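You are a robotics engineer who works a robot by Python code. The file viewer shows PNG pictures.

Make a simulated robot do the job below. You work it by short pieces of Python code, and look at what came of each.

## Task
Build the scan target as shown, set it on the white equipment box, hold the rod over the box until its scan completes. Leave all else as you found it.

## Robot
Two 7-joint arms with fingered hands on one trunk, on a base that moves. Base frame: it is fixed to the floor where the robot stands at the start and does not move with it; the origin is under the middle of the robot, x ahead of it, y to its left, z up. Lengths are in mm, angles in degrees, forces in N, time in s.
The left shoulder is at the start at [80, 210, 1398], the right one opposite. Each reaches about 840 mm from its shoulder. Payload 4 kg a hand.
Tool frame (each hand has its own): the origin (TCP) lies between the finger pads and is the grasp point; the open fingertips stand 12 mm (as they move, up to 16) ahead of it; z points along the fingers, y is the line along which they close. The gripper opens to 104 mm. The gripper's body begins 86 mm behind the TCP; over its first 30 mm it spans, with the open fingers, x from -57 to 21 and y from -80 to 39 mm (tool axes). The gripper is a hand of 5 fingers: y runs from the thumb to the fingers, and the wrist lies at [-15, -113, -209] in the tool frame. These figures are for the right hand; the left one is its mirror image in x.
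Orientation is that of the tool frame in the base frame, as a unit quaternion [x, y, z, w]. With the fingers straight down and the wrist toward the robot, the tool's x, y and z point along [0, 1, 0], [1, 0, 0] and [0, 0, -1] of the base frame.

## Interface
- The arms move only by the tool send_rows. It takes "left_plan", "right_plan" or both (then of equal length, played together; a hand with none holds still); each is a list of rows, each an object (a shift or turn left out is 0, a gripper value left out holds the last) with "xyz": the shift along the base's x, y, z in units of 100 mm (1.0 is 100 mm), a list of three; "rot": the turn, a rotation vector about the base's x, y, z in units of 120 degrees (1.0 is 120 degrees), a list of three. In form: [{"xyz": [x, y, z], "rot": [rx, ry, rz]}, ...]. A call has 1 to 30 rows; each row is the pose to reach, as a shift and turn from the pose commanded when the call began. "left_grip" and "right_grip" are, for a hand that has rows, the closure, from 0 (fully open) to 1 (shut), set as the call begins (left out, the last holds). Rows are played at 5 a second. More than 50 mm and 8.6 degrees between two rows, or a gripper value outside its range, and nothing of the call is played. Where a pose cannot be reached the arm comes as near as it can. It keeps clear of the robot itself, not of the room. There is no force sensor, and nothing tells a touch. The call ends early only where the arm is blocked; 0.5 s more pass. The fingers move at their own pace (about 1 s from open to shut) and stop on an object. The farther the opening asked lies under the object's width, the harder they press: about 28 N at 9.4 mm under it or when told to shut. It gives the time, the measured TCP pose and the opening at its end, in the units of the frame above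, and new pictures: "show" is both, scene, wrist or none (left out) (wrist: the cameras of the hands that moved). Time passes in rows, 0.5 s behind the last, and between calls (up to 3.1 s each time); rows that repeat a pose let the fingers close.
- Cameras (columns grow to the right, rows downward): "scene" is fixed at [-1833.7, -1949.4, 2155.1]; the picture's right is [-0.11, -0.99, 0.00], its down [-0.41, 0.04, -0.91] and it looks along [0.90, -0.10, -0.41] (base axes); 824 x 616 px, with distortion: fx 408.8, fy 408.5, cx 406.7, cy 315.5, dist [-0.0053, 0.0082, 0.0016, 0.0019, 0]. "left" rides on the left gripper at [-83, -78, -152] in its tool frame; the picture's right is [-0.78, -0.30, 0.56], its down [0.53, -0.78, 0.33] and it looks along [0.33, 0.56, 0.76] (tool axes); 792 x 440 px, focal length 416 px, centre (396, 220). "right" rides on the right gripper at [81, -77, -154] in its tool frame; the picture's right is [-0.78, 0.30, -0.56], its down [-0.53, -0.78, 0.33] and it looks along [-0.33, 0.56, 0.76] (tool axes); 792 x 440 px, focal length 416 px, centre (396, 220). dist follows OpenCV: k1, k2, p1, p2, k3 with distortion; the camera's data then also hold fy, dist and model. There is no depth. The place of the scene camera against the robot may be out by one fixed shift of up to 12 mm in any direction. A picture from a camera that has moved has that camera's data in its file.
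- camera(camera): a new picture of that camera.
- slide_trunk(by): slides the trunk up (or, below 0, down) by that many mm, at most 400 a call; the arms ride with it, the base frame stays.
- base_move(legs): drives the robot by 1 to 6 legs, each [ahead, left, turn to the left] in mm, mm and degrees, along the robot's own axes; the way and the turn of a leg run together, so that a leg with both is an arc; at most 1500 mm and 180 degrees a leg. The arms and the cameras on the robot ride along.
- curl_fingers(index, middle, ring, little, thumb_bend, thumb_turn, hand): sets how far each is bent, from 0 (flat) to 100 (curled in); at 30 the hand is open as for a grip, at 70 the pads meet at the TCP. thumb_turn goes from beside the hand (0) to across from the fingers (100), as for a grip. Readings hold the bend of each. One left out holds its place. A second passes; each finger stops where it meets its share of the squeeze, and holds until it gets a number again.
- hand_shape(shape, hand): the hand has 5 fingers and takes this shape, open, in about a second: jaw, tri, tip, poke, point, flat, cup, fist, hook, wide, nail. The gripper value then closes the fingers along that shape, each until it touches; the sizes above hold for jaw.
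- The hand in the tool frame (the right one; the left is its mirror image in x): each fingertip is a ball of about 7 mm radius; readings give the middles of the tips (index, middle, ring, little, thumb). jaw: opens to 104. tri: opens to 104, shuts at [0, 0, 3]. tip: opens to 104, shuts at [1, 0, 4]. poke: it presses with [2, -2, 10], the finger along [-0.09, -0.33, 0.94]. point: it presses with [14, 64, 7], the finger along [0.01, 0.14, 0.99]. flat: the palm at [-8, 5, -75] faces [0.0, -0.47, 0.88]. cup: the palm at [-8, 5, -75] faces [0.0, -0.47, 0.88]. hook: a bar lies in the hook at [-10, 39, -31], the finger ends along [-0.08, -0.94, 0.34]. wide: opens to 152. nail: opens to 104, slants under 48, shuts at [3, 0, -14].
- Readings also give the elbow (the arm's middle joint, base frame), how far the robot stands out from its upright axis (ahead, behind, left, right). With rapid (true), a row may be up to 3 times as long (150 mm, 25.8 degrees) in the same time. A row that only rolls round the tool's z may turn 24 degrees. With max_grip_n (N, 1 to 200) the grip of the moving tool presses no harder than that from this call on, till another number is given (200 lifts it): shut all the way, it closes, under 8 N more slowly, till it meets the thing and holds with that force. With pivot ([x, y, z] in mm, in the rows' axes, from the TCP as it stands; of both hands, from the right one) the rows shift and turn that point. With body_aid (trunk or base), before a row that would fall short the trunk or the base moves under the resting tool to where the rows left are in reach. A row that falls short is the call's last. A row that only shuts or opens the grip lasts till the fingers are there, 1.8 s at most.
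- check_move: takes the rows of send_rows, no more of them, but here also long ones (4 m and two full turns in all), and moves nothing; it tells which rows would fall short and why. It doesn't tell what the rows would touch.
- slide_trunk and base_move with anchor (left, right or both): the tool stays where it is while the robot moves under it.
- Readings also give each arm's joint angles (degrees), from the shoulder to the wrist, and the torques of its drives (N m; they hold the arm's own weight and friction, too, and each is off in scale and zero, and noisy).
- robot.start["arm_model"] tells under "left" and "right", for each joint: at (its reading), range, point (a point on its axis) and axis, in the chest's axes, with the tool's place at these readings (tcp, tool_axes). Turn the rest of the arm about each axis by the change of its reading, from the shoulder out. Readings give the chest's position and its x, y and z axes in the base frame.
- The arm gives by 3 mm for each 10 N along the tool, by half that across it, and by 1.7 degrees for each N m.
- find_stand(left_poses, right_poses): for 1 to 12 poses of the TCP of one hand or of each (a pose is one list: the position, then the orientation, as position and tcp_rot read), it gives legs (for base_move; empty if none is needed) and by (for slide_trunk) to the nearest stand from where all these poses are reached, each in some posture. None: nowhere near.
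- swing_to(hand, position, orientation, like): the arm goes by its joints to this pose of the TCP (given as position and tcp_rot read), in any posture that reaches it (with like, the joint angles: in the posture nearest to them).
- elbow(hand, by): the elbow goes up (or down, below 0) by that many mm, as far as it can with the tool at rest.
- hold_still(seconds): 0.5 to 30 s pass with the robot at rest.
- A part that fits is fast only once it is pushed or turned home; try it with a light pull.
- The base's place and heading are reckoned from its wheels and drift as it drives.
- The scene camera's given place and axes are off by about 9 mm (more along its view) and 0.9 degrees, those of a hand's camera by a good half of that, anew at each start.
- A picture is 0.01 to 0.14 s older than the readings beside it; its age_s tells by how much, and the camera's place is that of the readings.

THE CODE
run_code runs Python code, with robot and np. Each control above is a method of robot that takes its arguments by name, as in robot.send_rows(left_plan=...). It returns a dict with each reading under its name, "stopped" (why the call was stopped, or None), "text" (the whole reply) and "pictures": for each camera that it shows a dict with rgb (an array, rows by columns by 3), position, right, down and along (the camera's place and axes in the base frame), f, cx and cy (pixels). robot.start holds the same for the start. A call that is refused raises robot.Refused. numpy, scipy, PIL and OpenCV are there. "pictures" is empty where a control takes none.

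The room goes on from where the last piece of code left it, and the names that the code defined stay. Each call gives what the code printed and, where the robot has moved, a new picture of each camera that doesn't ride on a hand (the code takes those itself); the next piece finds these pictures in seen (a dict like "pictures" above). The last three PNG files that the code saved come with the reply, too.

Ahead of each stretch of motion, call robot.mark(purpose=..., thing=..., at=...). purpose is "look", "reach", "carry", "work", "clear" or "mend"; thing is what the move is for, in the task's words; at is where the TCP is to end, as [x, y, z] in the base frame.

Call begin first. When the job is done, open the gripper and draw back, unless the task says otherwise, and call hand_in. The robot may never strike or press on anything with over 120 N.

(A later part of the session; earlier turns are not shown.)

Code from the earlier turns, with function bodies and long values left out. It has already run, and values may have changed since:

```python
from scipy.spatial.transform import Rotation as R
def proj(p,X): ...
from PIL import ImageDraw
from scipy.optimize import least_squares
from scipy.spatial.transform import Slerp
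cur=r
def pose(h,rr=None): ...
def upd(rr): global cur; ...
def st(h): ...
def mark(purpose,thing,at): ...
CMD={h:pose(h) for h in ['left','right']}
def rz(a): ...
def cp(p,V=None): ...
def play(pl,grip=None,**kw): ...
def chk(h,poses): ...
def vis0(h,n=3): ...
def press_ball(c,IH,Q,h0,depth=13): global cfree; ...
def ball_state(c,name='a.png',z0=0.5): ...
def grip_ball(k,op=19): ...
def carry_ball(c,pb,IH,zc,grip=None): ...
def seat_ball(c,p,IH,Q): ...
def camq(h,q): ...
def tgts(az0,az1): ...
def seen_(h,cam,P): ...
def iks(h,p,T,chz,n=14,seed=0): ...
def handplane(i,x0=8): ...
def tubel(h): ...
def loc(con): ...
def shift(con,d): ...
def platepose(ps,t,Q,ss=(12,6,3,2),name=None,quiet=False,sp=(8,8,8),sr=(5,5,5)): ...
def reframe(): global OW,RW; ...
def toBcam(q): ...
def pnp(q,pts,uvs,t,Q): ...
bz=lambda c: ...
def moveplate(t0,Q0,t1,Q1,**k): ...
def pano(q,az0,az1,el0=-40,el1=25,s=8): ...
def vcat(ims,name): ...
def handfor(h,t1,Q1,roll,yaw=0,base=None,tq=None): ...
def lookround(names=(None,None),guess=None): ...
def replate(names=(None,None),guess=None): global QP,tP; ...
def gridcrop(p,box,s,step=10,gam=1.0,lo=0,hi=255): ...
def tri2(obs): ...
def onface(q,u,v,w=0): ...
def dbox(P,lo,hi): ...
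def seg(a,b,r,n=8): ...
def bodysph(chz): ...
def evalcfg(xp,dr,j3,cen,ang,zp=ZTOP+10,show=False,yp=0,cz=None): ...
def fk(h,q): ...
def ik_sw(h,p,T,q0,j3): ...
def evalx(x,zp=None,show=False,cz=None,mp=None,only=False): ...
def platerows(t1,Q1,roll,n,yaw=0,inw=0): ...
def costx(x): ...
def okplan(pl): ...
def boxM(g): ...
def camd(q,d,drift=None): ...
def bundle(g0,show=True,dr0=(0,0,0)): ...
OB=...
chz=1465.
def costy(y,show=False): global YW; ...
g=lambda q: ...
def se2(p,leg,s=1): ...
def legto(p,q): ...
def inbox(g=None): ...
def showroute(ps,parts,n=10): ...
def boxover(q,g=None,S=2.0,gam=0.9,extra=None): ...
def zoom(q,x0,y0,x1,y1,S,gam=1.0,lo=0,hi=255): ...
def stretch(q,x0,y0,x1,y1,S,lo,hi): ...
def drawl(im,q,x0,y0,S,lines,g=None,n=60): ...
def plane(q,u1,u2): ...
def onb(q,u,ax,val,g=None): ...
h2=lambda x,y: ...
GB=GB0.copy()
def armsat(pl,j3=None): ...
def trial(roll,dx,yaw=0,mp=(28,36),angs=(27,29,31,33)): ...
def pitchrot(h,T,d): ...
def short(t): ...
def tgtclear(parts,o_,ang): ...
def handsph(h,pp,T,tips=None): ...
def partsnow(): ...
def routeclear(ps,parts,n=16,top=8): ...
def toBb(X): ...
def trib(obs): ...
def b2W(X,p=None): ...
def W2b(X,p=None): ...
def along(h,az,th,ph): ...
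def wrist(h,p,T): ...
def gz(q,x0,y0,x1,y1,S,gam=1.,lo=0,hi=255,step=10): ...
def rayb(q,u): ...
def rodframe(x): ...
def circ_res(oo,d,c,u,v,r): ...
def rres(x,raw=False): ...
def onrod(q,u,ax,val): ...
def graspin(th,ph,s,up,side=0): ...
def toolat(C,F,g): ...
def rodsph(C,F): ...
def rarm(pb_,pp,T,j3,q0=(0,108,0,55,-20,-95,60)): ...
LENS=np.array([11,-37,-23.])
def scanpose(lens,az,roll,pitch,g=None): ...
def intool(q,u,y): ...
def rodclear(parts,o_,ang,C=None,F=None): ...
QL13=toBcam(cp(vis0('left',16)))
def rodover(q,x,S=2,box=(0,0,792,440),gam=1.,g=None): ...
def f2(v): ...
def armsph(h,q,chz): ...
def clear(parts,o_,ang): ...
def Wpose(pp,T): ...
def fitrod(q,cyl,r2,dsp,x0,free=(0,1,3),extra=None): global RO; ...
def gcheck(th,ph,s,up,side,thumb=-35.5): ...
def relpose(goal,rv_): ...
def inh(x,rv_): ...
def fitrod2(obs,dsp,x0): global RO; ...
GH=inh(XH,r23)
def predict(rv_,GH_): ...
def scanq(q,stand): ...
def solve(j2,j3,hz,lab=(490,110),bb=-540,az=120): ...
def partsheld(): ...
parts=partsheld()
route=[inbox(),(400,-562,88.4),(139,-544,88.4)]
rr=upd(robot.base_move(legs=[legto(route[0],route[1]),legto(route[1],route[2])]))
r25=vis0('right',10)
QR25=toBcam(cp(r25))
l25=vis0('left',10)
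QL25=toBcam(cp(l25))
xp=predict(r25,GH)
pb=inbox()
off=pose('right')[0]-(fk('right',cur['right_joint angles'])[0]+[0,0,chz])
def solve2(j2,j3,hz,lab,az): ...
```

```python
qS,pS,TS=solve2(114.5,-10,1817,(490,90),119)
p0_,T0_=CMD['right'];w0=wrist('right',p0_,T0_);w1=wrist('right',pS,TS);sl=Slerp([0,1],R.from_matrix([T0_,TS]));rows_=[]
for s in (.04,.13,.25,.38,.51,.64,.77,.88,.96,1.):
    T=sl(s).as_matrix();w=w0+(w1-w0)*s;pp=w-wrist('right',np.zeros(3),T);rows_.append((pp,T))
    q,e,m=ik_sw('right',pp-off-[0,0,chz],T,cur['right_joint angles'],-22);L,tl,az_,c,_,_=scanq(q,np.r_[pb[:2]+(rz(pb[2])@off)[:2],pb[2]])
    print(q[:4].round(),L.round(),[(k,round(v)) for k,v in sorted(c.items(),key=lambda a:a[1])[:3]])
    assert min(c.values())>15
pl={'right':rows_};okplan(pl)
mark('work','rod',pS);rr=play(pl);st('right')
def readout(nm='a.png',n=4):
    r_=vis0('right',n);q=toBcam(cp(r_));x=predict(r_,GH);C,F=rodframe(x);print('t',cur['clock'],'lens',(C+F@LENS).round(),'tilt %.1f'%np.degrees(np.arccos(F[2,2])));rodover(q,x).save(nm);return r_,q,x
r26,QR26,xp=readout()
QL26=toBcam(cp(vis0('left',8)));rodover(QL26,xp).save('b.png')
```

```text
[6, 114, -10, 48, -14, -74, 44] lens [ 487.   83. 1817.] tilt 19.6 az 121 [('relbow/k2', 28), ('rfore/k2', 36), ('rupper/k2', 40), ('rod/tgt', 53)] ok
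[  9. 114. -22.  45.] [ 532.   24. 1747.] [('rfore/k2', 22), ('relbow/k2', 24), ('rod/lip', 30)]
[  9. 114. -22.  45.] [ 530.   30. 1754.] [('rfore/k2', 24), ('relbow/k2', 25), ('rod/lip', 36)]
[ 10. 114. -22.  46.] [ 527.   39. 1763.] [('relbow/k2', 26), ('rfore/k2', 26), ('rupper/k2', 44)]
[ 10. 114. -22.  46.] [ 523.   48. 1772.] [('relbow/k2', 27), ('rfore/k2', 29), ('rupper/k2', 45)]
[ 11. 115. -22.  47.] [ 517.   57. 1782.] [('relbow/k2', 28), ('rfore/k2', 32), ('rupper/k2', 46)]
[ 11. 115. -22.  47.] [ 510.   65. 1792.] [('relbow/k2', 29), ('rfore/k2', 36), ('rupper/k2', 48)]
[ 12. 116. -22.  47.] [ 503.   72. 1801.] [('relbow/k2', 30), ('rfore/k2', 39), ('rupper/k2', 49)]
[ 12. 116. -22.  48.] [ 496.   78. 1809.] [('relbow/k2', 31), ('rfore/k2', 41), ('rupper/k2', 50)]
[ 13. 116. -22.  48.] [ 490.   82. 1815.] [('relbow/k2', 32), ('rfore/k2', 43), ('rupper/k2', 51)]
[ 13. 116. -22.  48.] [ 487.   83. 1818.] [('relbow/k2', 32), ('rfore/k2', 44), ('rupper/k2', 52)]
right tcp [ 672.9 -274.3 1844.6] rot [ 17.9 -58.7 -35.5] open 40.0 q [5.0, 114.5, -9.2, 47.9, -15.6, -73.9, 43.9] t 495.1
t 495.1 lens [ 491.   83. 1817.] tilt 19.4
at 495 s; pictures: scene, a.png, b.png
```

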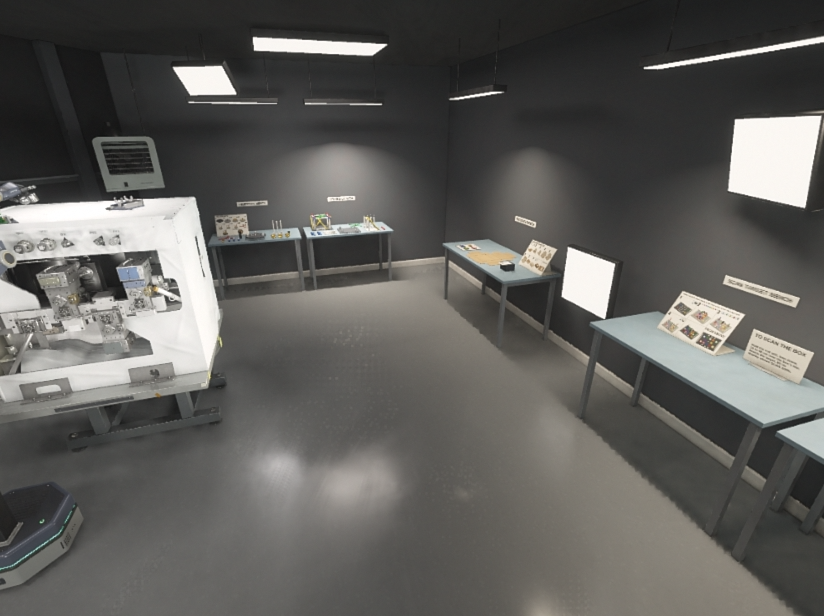

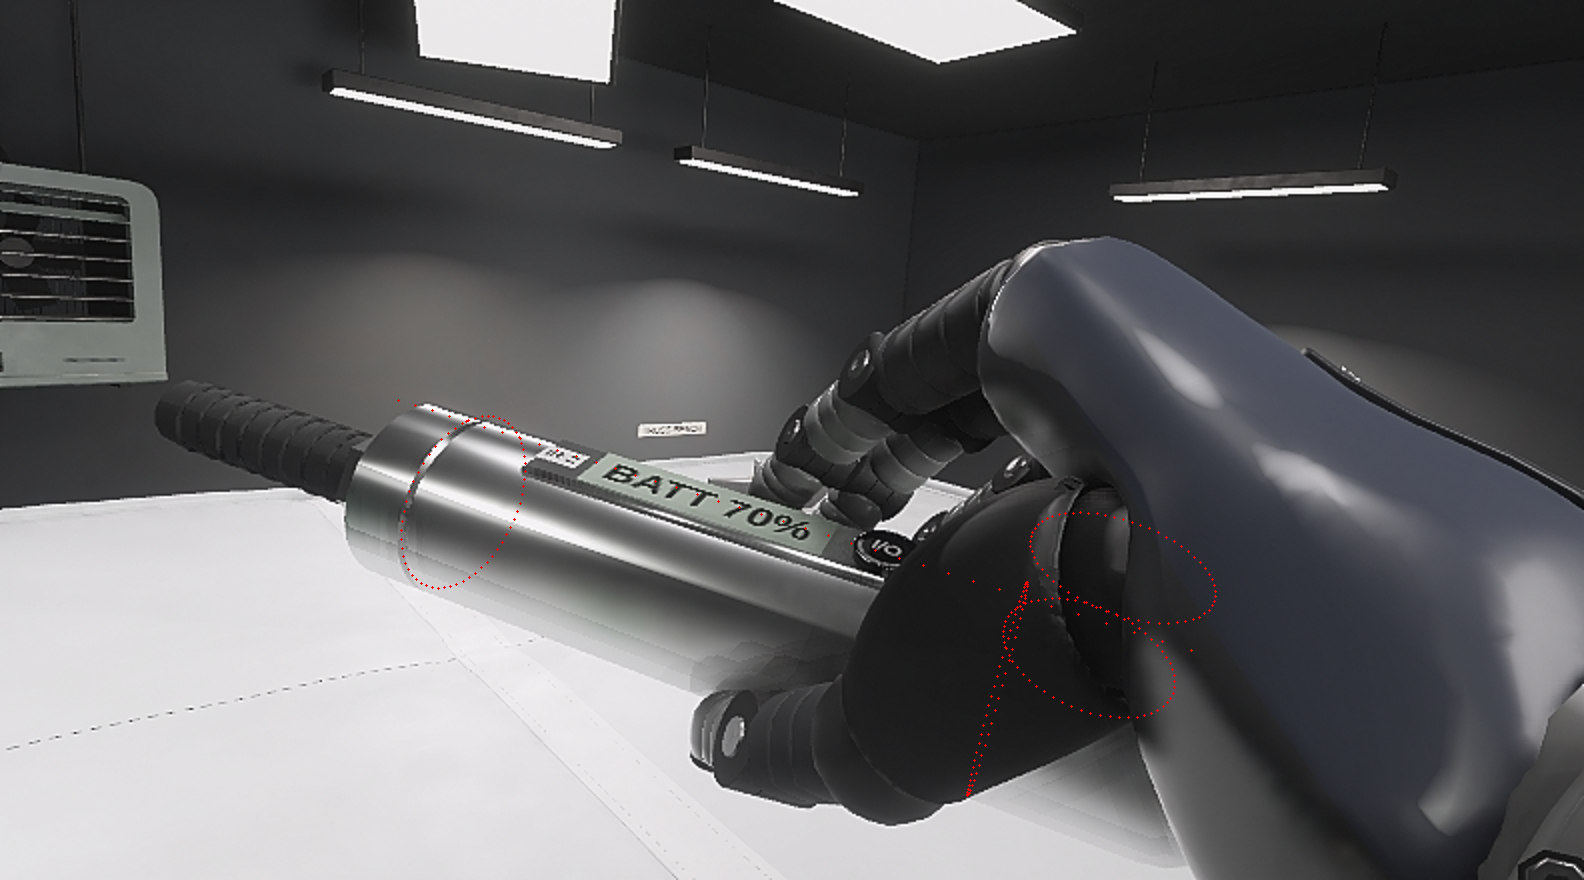

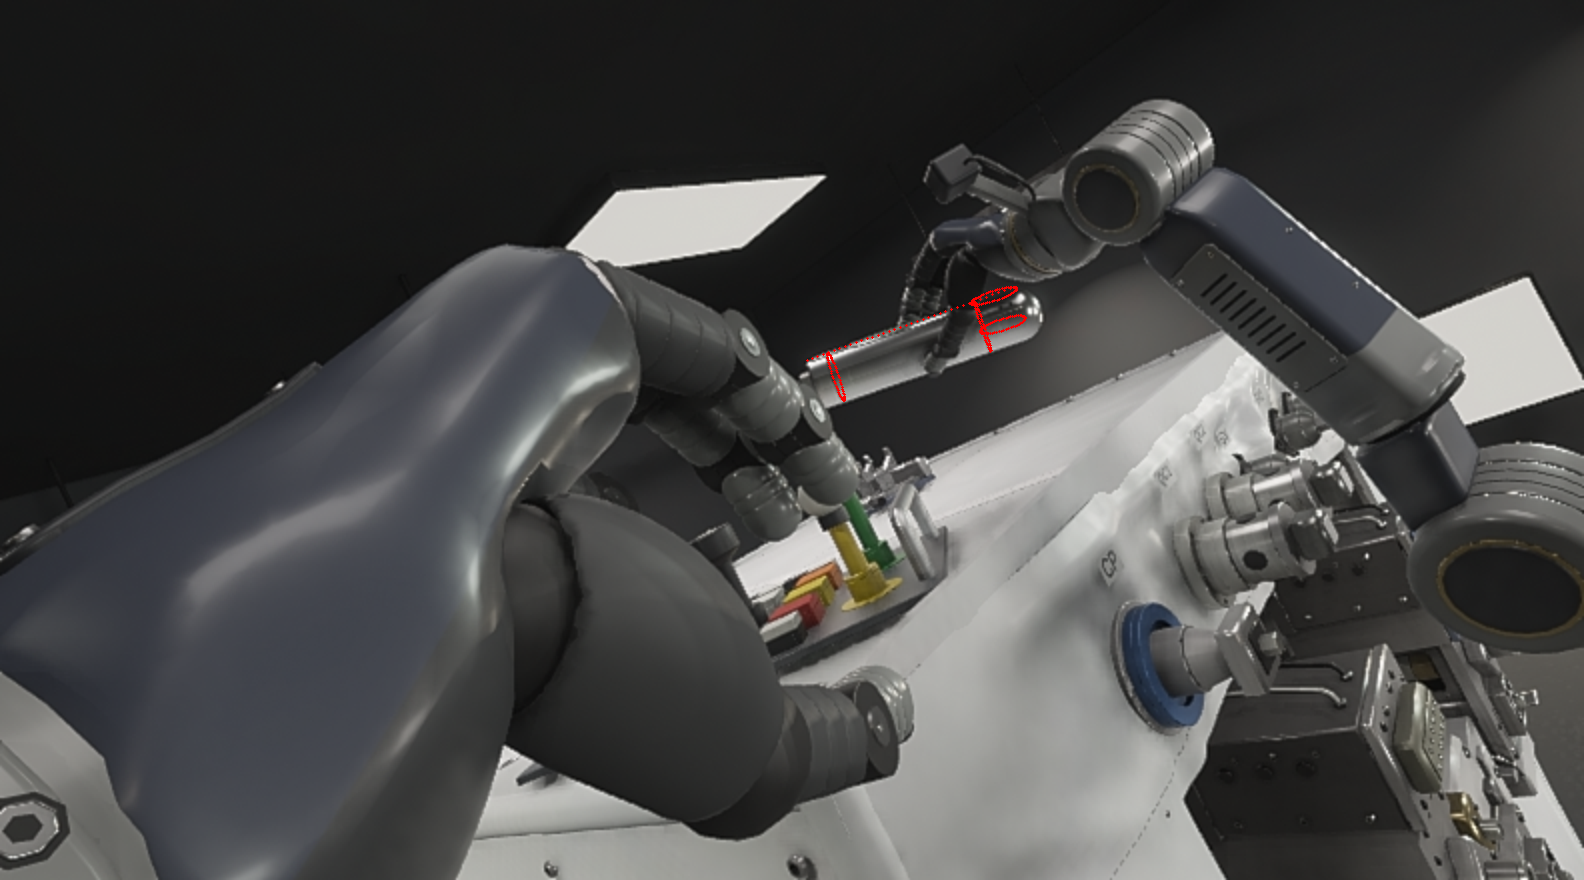

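```python
ims=[]
for k in range(2):
    rr=upd(robot.hold_still(seconds=1.5));q=vis0('right',2);ims.append(zoom(q,250,200,470,300,4));print(cur['clock'])
vcat(ims,'a.png')
```

```text
496.6
498.1
at 498 s; pictures: scene, a.png
```

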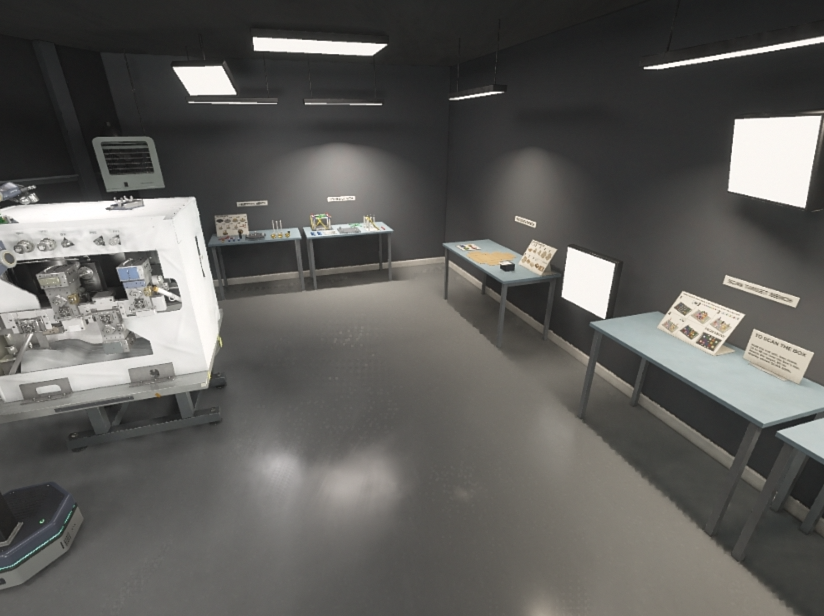

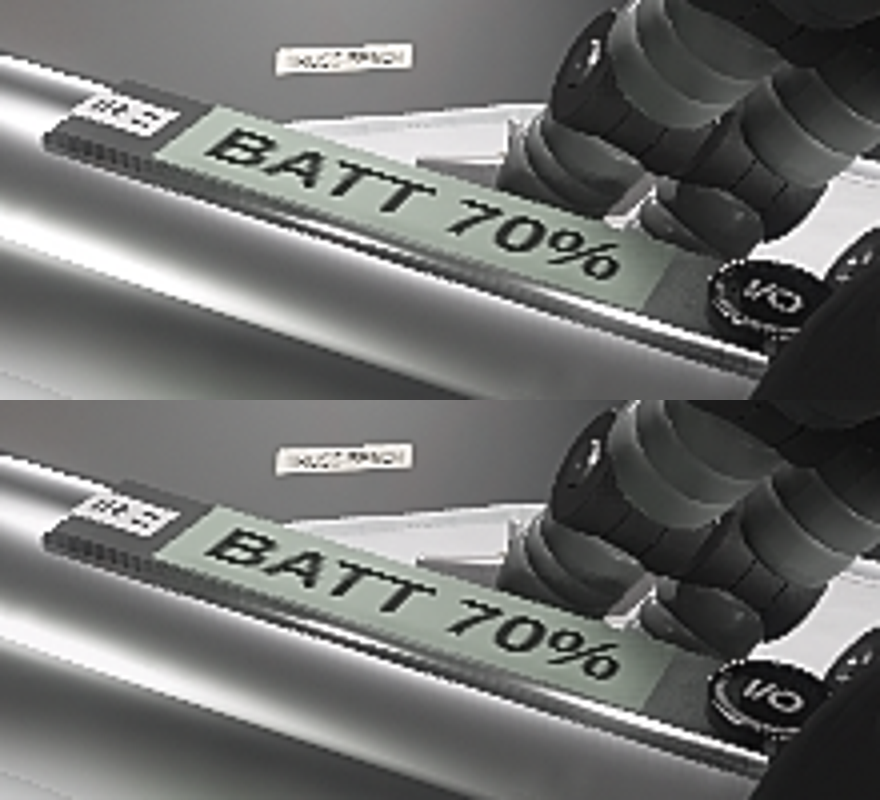

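```python
pb=inbox()
def goscan(j2,j3,hz,lab,az,n=6,run=True,minc=15):
    global off
    off=pose('right')[0]-(fk('right',cur['right_joint angles'])[0]+[0,0,chz])
    qS,pS,TS=solve2(j2,j3,hz,lab,az);p0_,T0_=CMD['right'];w0=wrist('right',p0_,T0_);w1=wrist('right',pS,TS);sl=Slerp([0,1],R.from_matrix([T0_,TS]));rows_=[]
    sp=np.ones(n);sp[0]=.5;sp[-1]=.35;sp[-2]=.75
    for s in np.cumsum(sp)/sp.sum():
        T=sl(min(s,1)).as_matrix();w=w0+(w1-w0)*s;pp=w-wrist('right',np.zeros(3),T);rows_.append((pp,T))
        q,e,m=ik_sw('right',pp-off-[0,0,chz],T,cur['right_joint angles'],j3);L,tl,az_,c,_,_=scanq(q,np.r_[pb[:2]+(rz(pb[2])@off)[:2],pb[2]]);assert min(c.values())>minc,sorted(c.items(),key=lambda a:a[1])[:3]
    pl={'right':rows_};okplan(pl)
    if run: mark('work','rod',pS);play(pl);st('right')
def watch(n=2,dt=1.):
    ims=[]
    for k in range(n):
        upd(robot.hold_still(seconds=dt));q=vis0('right',2);ims.append(zoom(q,250,200,470,300,4))
    vcat(ims,'c.png');print(cur['clock'])
goscan(114.5,-9,1843,(470,125),136);watch(1,1.5);r27,QR27,xp=readout()
```

```text
[8, 114, -9, 47, 3, -64, 37] lens [ 461.  116. 1843.] tilt 26.0 az 137 [('relbow/k2', 27), ('rfore/k2', 37), ('rod/tgt', 41), ('rupper/k2', 43)] ok
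right tcp [ 685.  -240.7 1868.3] rot [ 24.1 -61.3 -19.6] open 40.0 q [5.4, 114.1, -2.8, 47.6, -2.7, -64.0, 32.9] t 499.6
501.1
t 501.1 lens [ 466.  117. 1843.] tilt 25.8
at 501 s; pictures: scene, c.png, a.png
```

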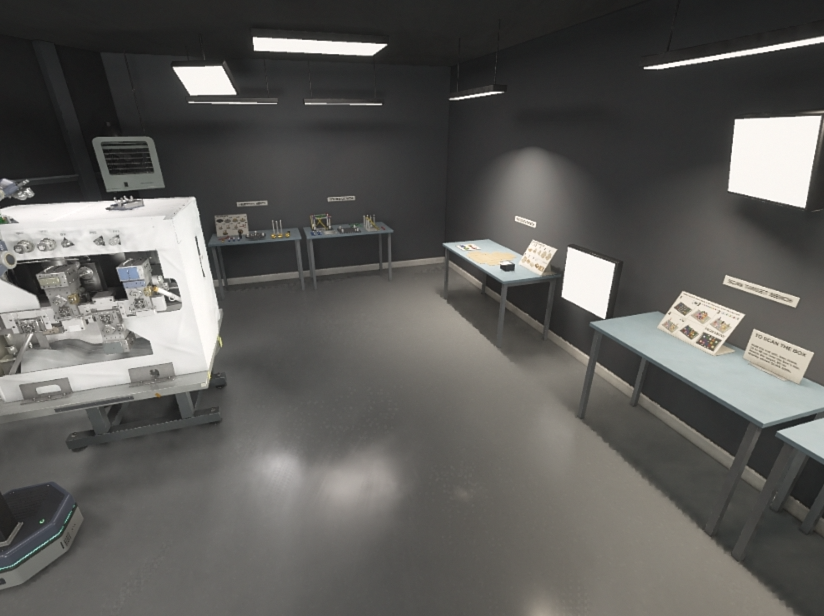

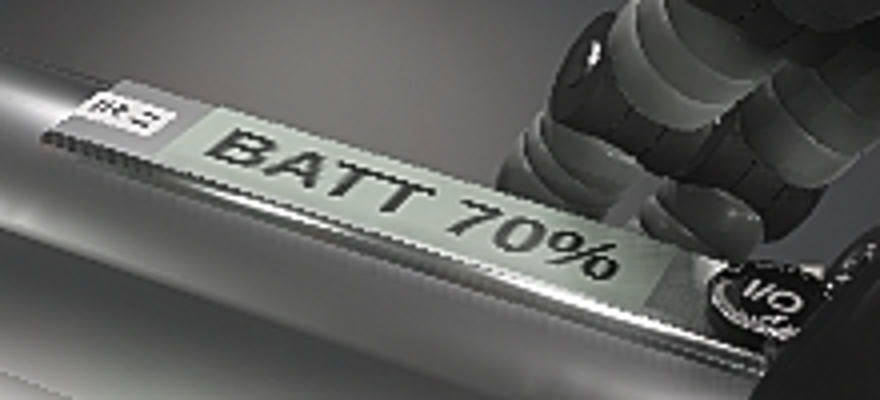

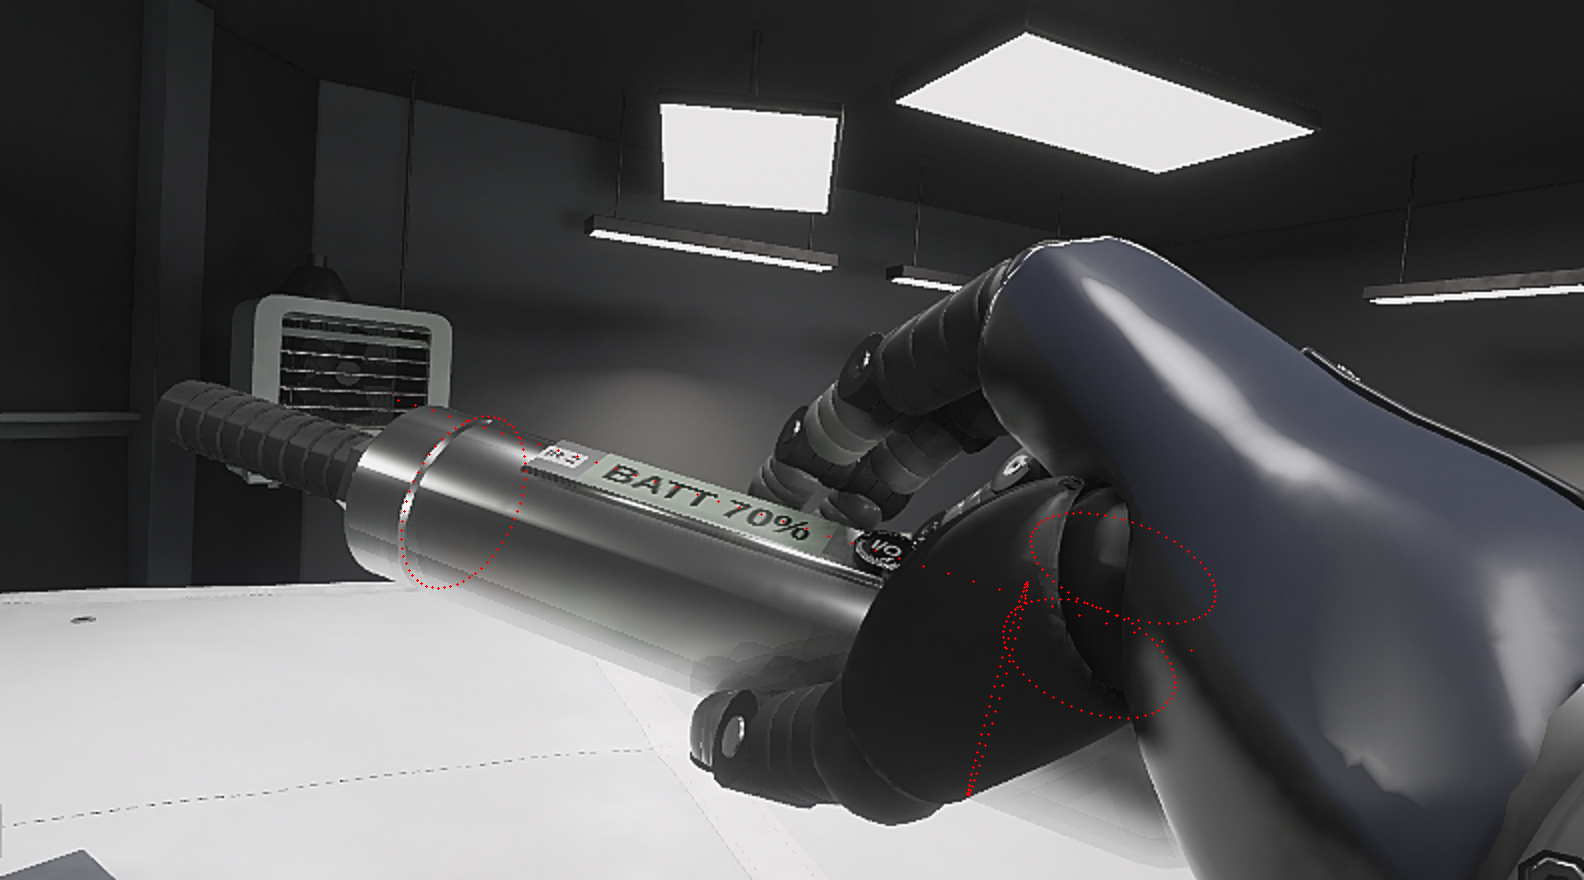

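```python
off=pose('right')[0]-(fk('right',cur['right_joint angles'])[0]+[0,0,chz])
for j2 in (115,116,117):
  for lab,az in (((500,85),125),((500,65),125),((500,85),132)):
    S_=solve2(j2,-2,1797,lab,az)
QL27=toBcam(cp(vis0('left',12)));rodover(QL27,xp,8,(420,80,600,220),.7).save('a.png');zoom(QL27,420,80,600,220,8,.7).save('b.png')
```

```text
[5, 115, -2, 48, -12, -79, 37] lens [ 497.   81. 1797.] tilt 13.4 az 126 [('relbow/k2', 30), ('rfore/k2', 40), ('rupper/k2', 40), ('rod/tgt', 42)] ok
[6, 115, -2, 52, -12, -83, 36] lens [ 497.   62. 1797.] tilt 12.6 az 126 [('relbow/k2', 30), ('rod/tgt', 38), ('rupper/k2', 40), ('rfore/k2', 42)] ok
[8, 115, -2, 50, -3, -80, 34] lens [ 492.   82. 1797.] tilt 13.0 az 132 [('rod/tgt', 23), ('relbow/k2', 28), ('rupper/k2', 42), ('rfore/k2', 43)] e robot's body 10.0/2.0
[5, 116, -2, 47, -12, -79, 37] lens [ 496.   81. 1797.] tilt 12.4 az 126 [('relbow/k2', 32), ('rfore/k2', 41), ('rupper/k2', 42), ('rod/tgt', 43)] e robot's body 28.0/8.0
[6, 116, -2, 50, -12, -83, 37] lens [ 496.   62. 1797.] tilt 11.5 az 125 [('relbow/k2', 32), ('rod/tgt', 38), ('rupper/k2', 42), ('rfore/k2', 44)] e robot's body 35.0/9.0
[8, 116, -2, 48, -3, -80, 34] lens [ 492.   82. 1797.] tilt 12.0 az 132 [('rod/tgt', 23), ('relbow/k2', 30), ('rupper/k2', 44), ('rfore/k2', 44)] e robot's body 30.0/7.0
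[5, 117, -2, 45, -11, -79, 38] lens [ 496.   81. 1797.] tilt 11.4 az 126 [('relbow/k2', 34), ('rfore/k2', 43), ('rod/tgt', 43), ('rupper/k2', 44)] e robot's body 41.0/12.0
[6, 117, -2, 48, -11, -84, 37] lens [ 496.   62. 1797.] tilt 10.5 az 125 [('relbow/k2', 33), ('rod/tgt', 39), ('rupper/k2', 44), ('rfore/k2', 46)] e robot's body 46.0/12.0
[8, 117, -2, 46, -3, -81, 35] lens [ 492.   82. 1797.] tilt 11.0 az 132 [('rod/tgt', 23), ('relbow/k2', 32), ('rfore/k2', 46), ('rupper/k2', 46)] e robot's body 38.0/10.0
at 501 s; pictures: scene, a.png, b.png
```

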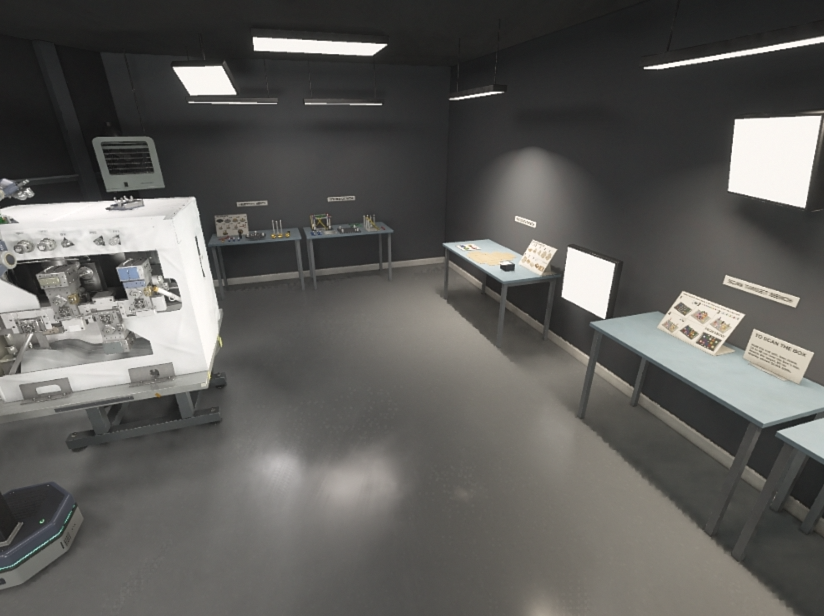

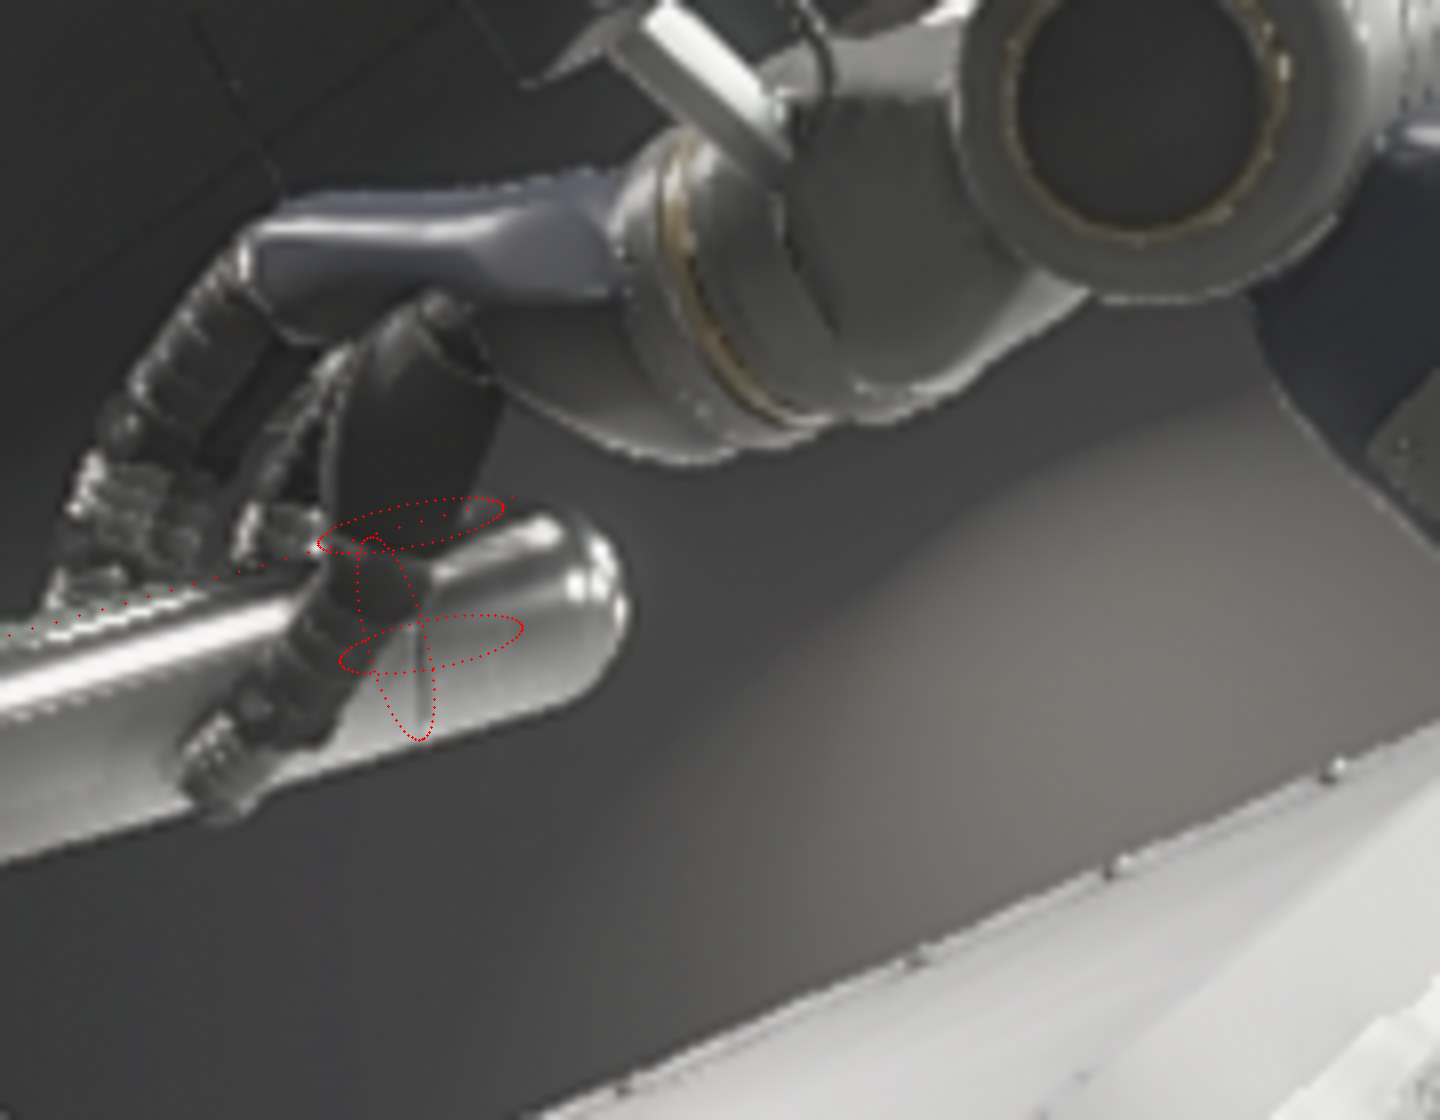

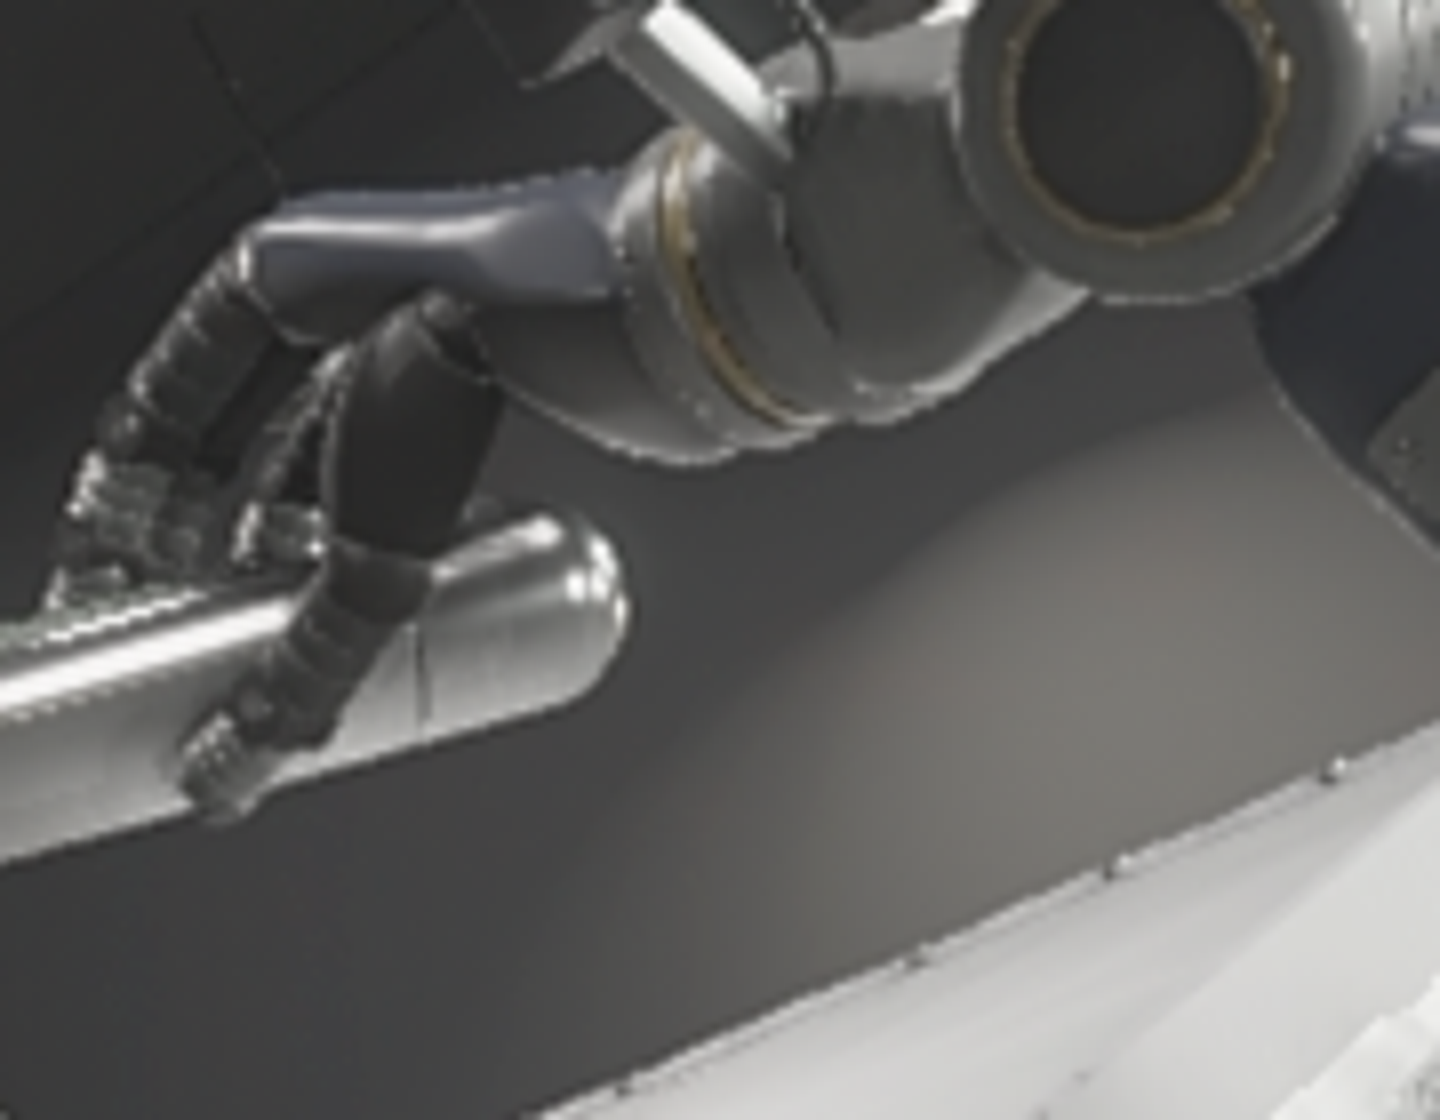

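```python
goscan(114.9,-2,1799,(503,82),123,n=7);watch(2,1.5);r28,QR28,xp=readout()
```

```text
[5, 115, -2, 49, -14, -78, 38] lens [ 500.   77. 1799.] tilt 14.0 az 124 [('relbow/k2', 30), ('rfore/k2', 39), ('rupper/k2', 40), ('rod/tgt', 49)] ok
right tcp [ 667.  -288.4 1828.2] rot [ 20.6 -52.5 -33.8] open 39.8 q [4.2, 115.0, 0.2, 48.1, -16.1, -77.7, 36.5] t 503.0
506.0
t 506.0 lens [ 505.   78. 1799.] tilt 13.8
at 506 s; pictures: scene, c.png, a.png
```

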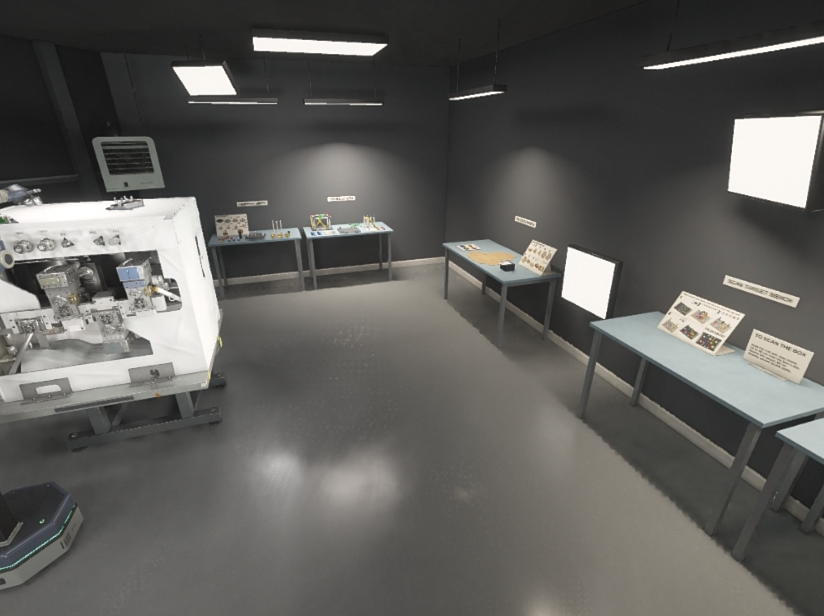

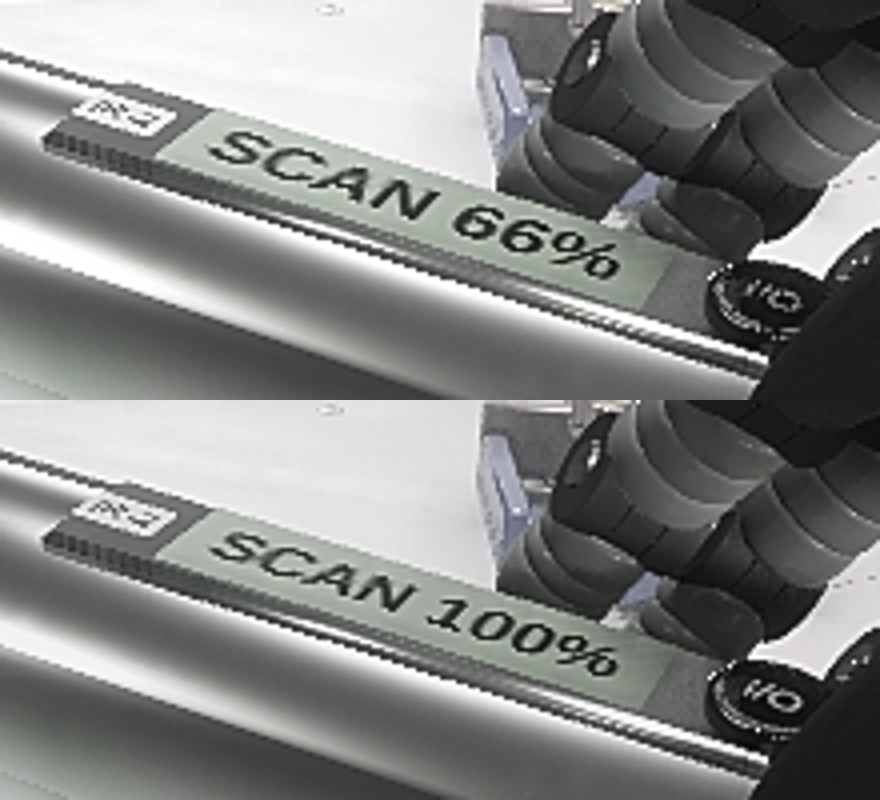

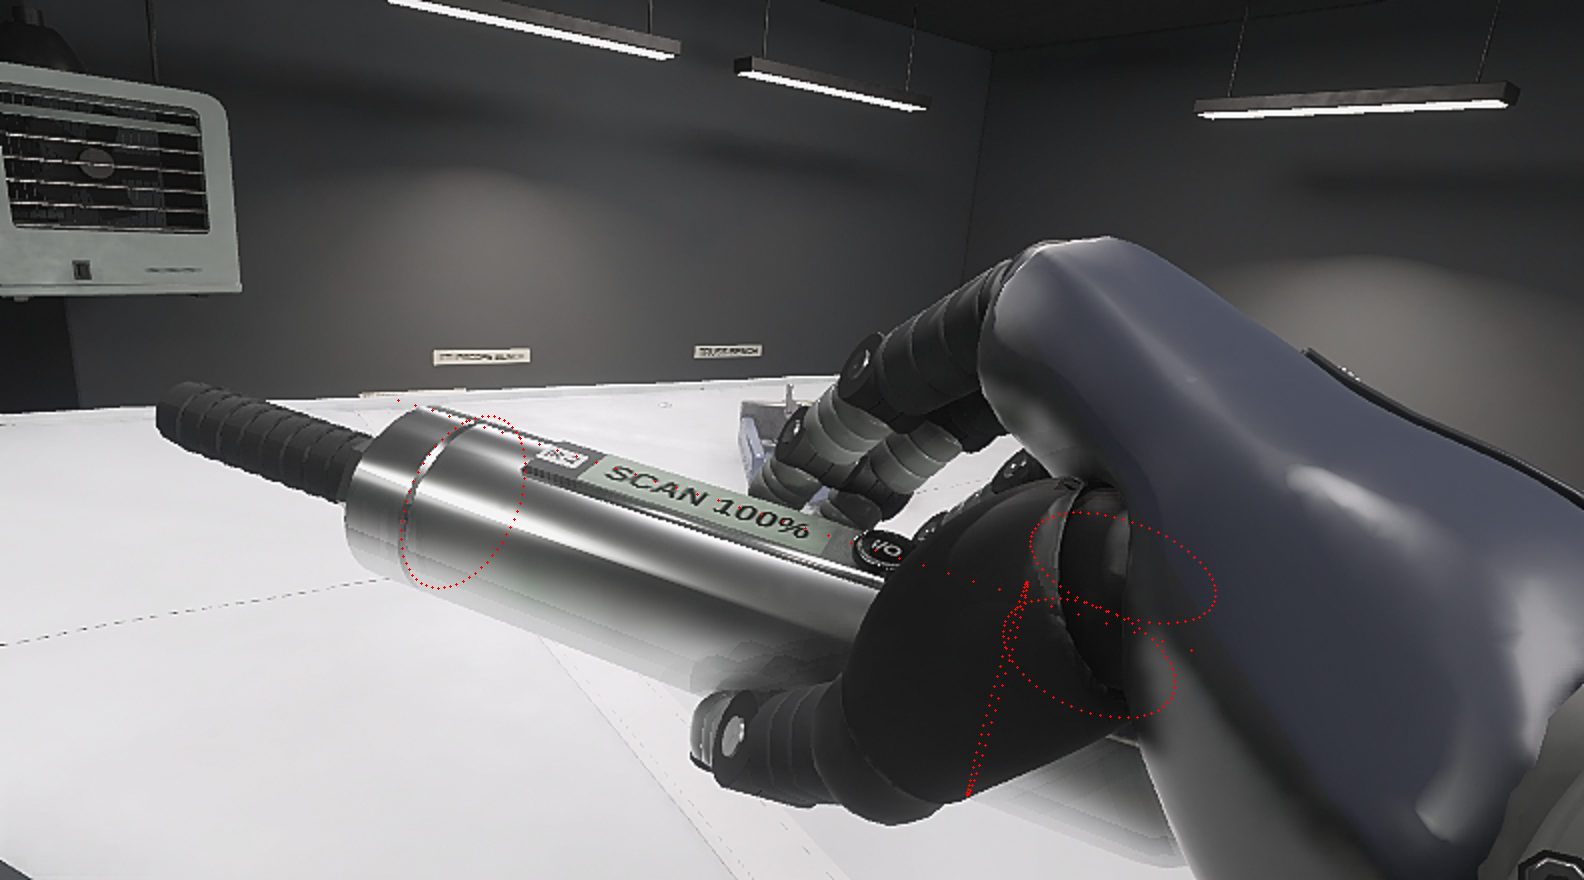

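```python
CP_=np.array([880.2,57.7,1713.]);FP_=rodframe(np.r_[CP_,97.5,0,1.5])[1]
putb=toolat(CP_,FP_,GH);print(putb[0].round(),wrist('right',*putb).round())
def rarm2(stand,pp,T,j3):
    st2=np.r_[np.array(stand[:2])+(rz(stand[2])@[12,1,0])[:2],stand[2]];return rarm(st2,pp,T,j3)
for stand in [(528,-545,88.5),(528,-530,88.5),(510,-530,88.5)]:
    for j3 in (0,-12,-22):
        o_=[]
        for dz in (0,18):
            q,e,m,c=rarm2(stand,putb[0]+[0,0,dz],putb[1],j3);c={k:v for k,v in c.items() if 'hand' not in k};o_.append((q[:4].round().astype(int).tolist(),sorted([(round(v),k) for k,v in c.items()])[:2]))
        print(stand,j3,o_)
parts=partsheld();pb=inbox()
for route in ([pb,(170,-578,88.5),(440,-578,88.5),(520,-537,88.5)],[pb,(400,-590,88.5),(520,-537,88.5)],[pb,(200,-580,88.5),(520,-560,88.5)]): print(routeclear(route,parts,30,7))
```

```text
[ 873.  137. 1720.] [ 739.  -36. 1815.]
(528, -545, 88.5) 0 [([-1, 110, 0, 39], [(30, 'rfore/lip'), (40, 'rwrist/lip')]), ([-1, 114, 0, 33], [(42, 'rfore/lip'), (55, 'rfore/box')])]
(528, -545, 88.5) -12 [([4, 110, -12, 39], [(31, 'rfore/lip'), (40, 'rwrist/lip')]), ([3, 114, -12, 33], [(43, 'rfore/lip'), (46, 'relbow/FV1')])]
(528, -545, 88.5) -22 [([8, 111, -22, 39], [(33, 'rfore/lip'), (40, 'relbow/FV1')]), ([7, 115, -22, 33], [(44, 'relbow/FV1'), (44, 'rfore/lip')])]
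(528, -530, 88.5) 0 [([-1, 108, 0, 45], [(26, 'rfore/lip'), (36, 'rfore/FV2')]), ([-1, 112, 0, 39], [(36, 'rfore/lip'), (47, 'rfore/box')])]
(528, -530, 88.5) -12 [([5, 109, -12, 45], [(27, 'rfore/lip'), (33, 'rfore/FV2')]), ([4, 113, -12, 39], [(32, 'relbow/FV1'), (37, 'rfore/lip')])]
(528, -530, 88.5) -22 [([9, 110, -22, 45], [(27, 'relbow/FV1'), (29, 'rfore/lip')]), ([8, 114, -22, 39], [(28, 'relbow/FV1'), (38, 'rfore/FV1')])]
(510, -530, 88.5) 0 [([1, 108, 0, 44], [(26, 'rfore/lip'), (37, 'rfore/FV2')]), ([1, 112, 0, 39], [(36, 'rfore/lip'), (48, 'rfore/box')])]
(510, -530, 88.5) -12 [([7, 109, -12, 44], [(27, 'rfore/lip'), (35, 'rfore/FV2')]), ([6, 113, -12, 39], [(37, 'relbow/FV1'), (37, 'rfore/lip')])]
(510, -530, 88.5) -22 [([12, 110, -22, 44], [(29, 'rfore/lip'), (32, 'relbow/FV1')]), ([11, 114, -22, 39], [(33, 'relbow/FV1'), (40, 'rfore/lip')])]
[('relbow/k2', 29), ('rfore/k2', 38), ('relbow/FV1', 39), ('rupper/k2', 39), ('rod/tgt', 55), ('relbow/k3', 56), ('relbow/k1', 59)]
[('relbow/k2', 29), ('rfore/k2', 38), ('relbow/FV1', 39), ('rupper/k2', 39), ('relbow/k3', 42), ('rfore/k3', 51), ('rupper/k3', 54)]
[('relbow/k2', 29), ('rfore/k2', 38), ('rupper/k2', 39), ('relbow/k3', 50), ('rod/tgt', 55), ('relbow/FV1', 58), ('relbow/k1', 59)]
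at 506 s; pictures: none, as the robot has not moved
```

```python
route=[inbox(),(400,-590,88.5),(520,-539,88.5)]
M,o=boxM(GB);robot.mark(purpose='carry',thing='rod',at=toBb(putb[0]))
rr=upd(robot.base_move(legs=[legto(route[0],route[1]),legto(route[1],route[2])]));reframe();print(rr['stopped'],inbox(),cur['right_opening'],cur['right_joint angles'])
r29,QR29,xp=readout('a.png',8);QL29=toBcam(cp(vis0('left',12)))
def marks(q,pts,S=2,box=(0,0,792,440),gam=.9):
    im=zoom(q,*box,S,gam);d=ImageDraw.Draw(im)
    for P in pts:
        X=o+M@np.array(P,float)
        if (X-q['position'])@q['along']>20: u=(np.ravel(proj(q,X))-box[:2]+.5)*S-.5;d.ellipse([u[0]-4,u[1]-4,u[0]+4,u[1]+4],outline=(255,0,0))
    return im
REF=[onb(QL13,h2(1338,508),0,838),onb(QL13,h2(1266,562),0,768),onb(QL13,h2(1214,673),0,608),onb(QL13,h2(1222,343),0,1105),onb(QL13,h2(580,800),2,1701),onb(QL13,h2(1090,648),1,-3),onb(QL13,h2(1170,540),1,-3)]
print(np.round(REF));marks(QL29,REF).save('b.png');marks(QL13,REF).save('c.png')
```

```text
None [ 530.8 -535.6   88.4] 39.8 [4.2, 115.0, 0.2, 48.1, -16.0, -77.7, 36.5]
t 509.5 lens [ 912.   91. 1796.] tilt 13.6
[[ 838. -100. 1597.]
 [ 768.  -62. 1595.]
 [ 608.  -64. 1597.]
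 [1105.  -12. 1714.]
 [ 356.  125. 1701.]
 [ 610.   -3. 1623.]
 [ 784.   -3. 1623.]]
at 510 s; pictures: scene, a.png, b.png, c.png
```

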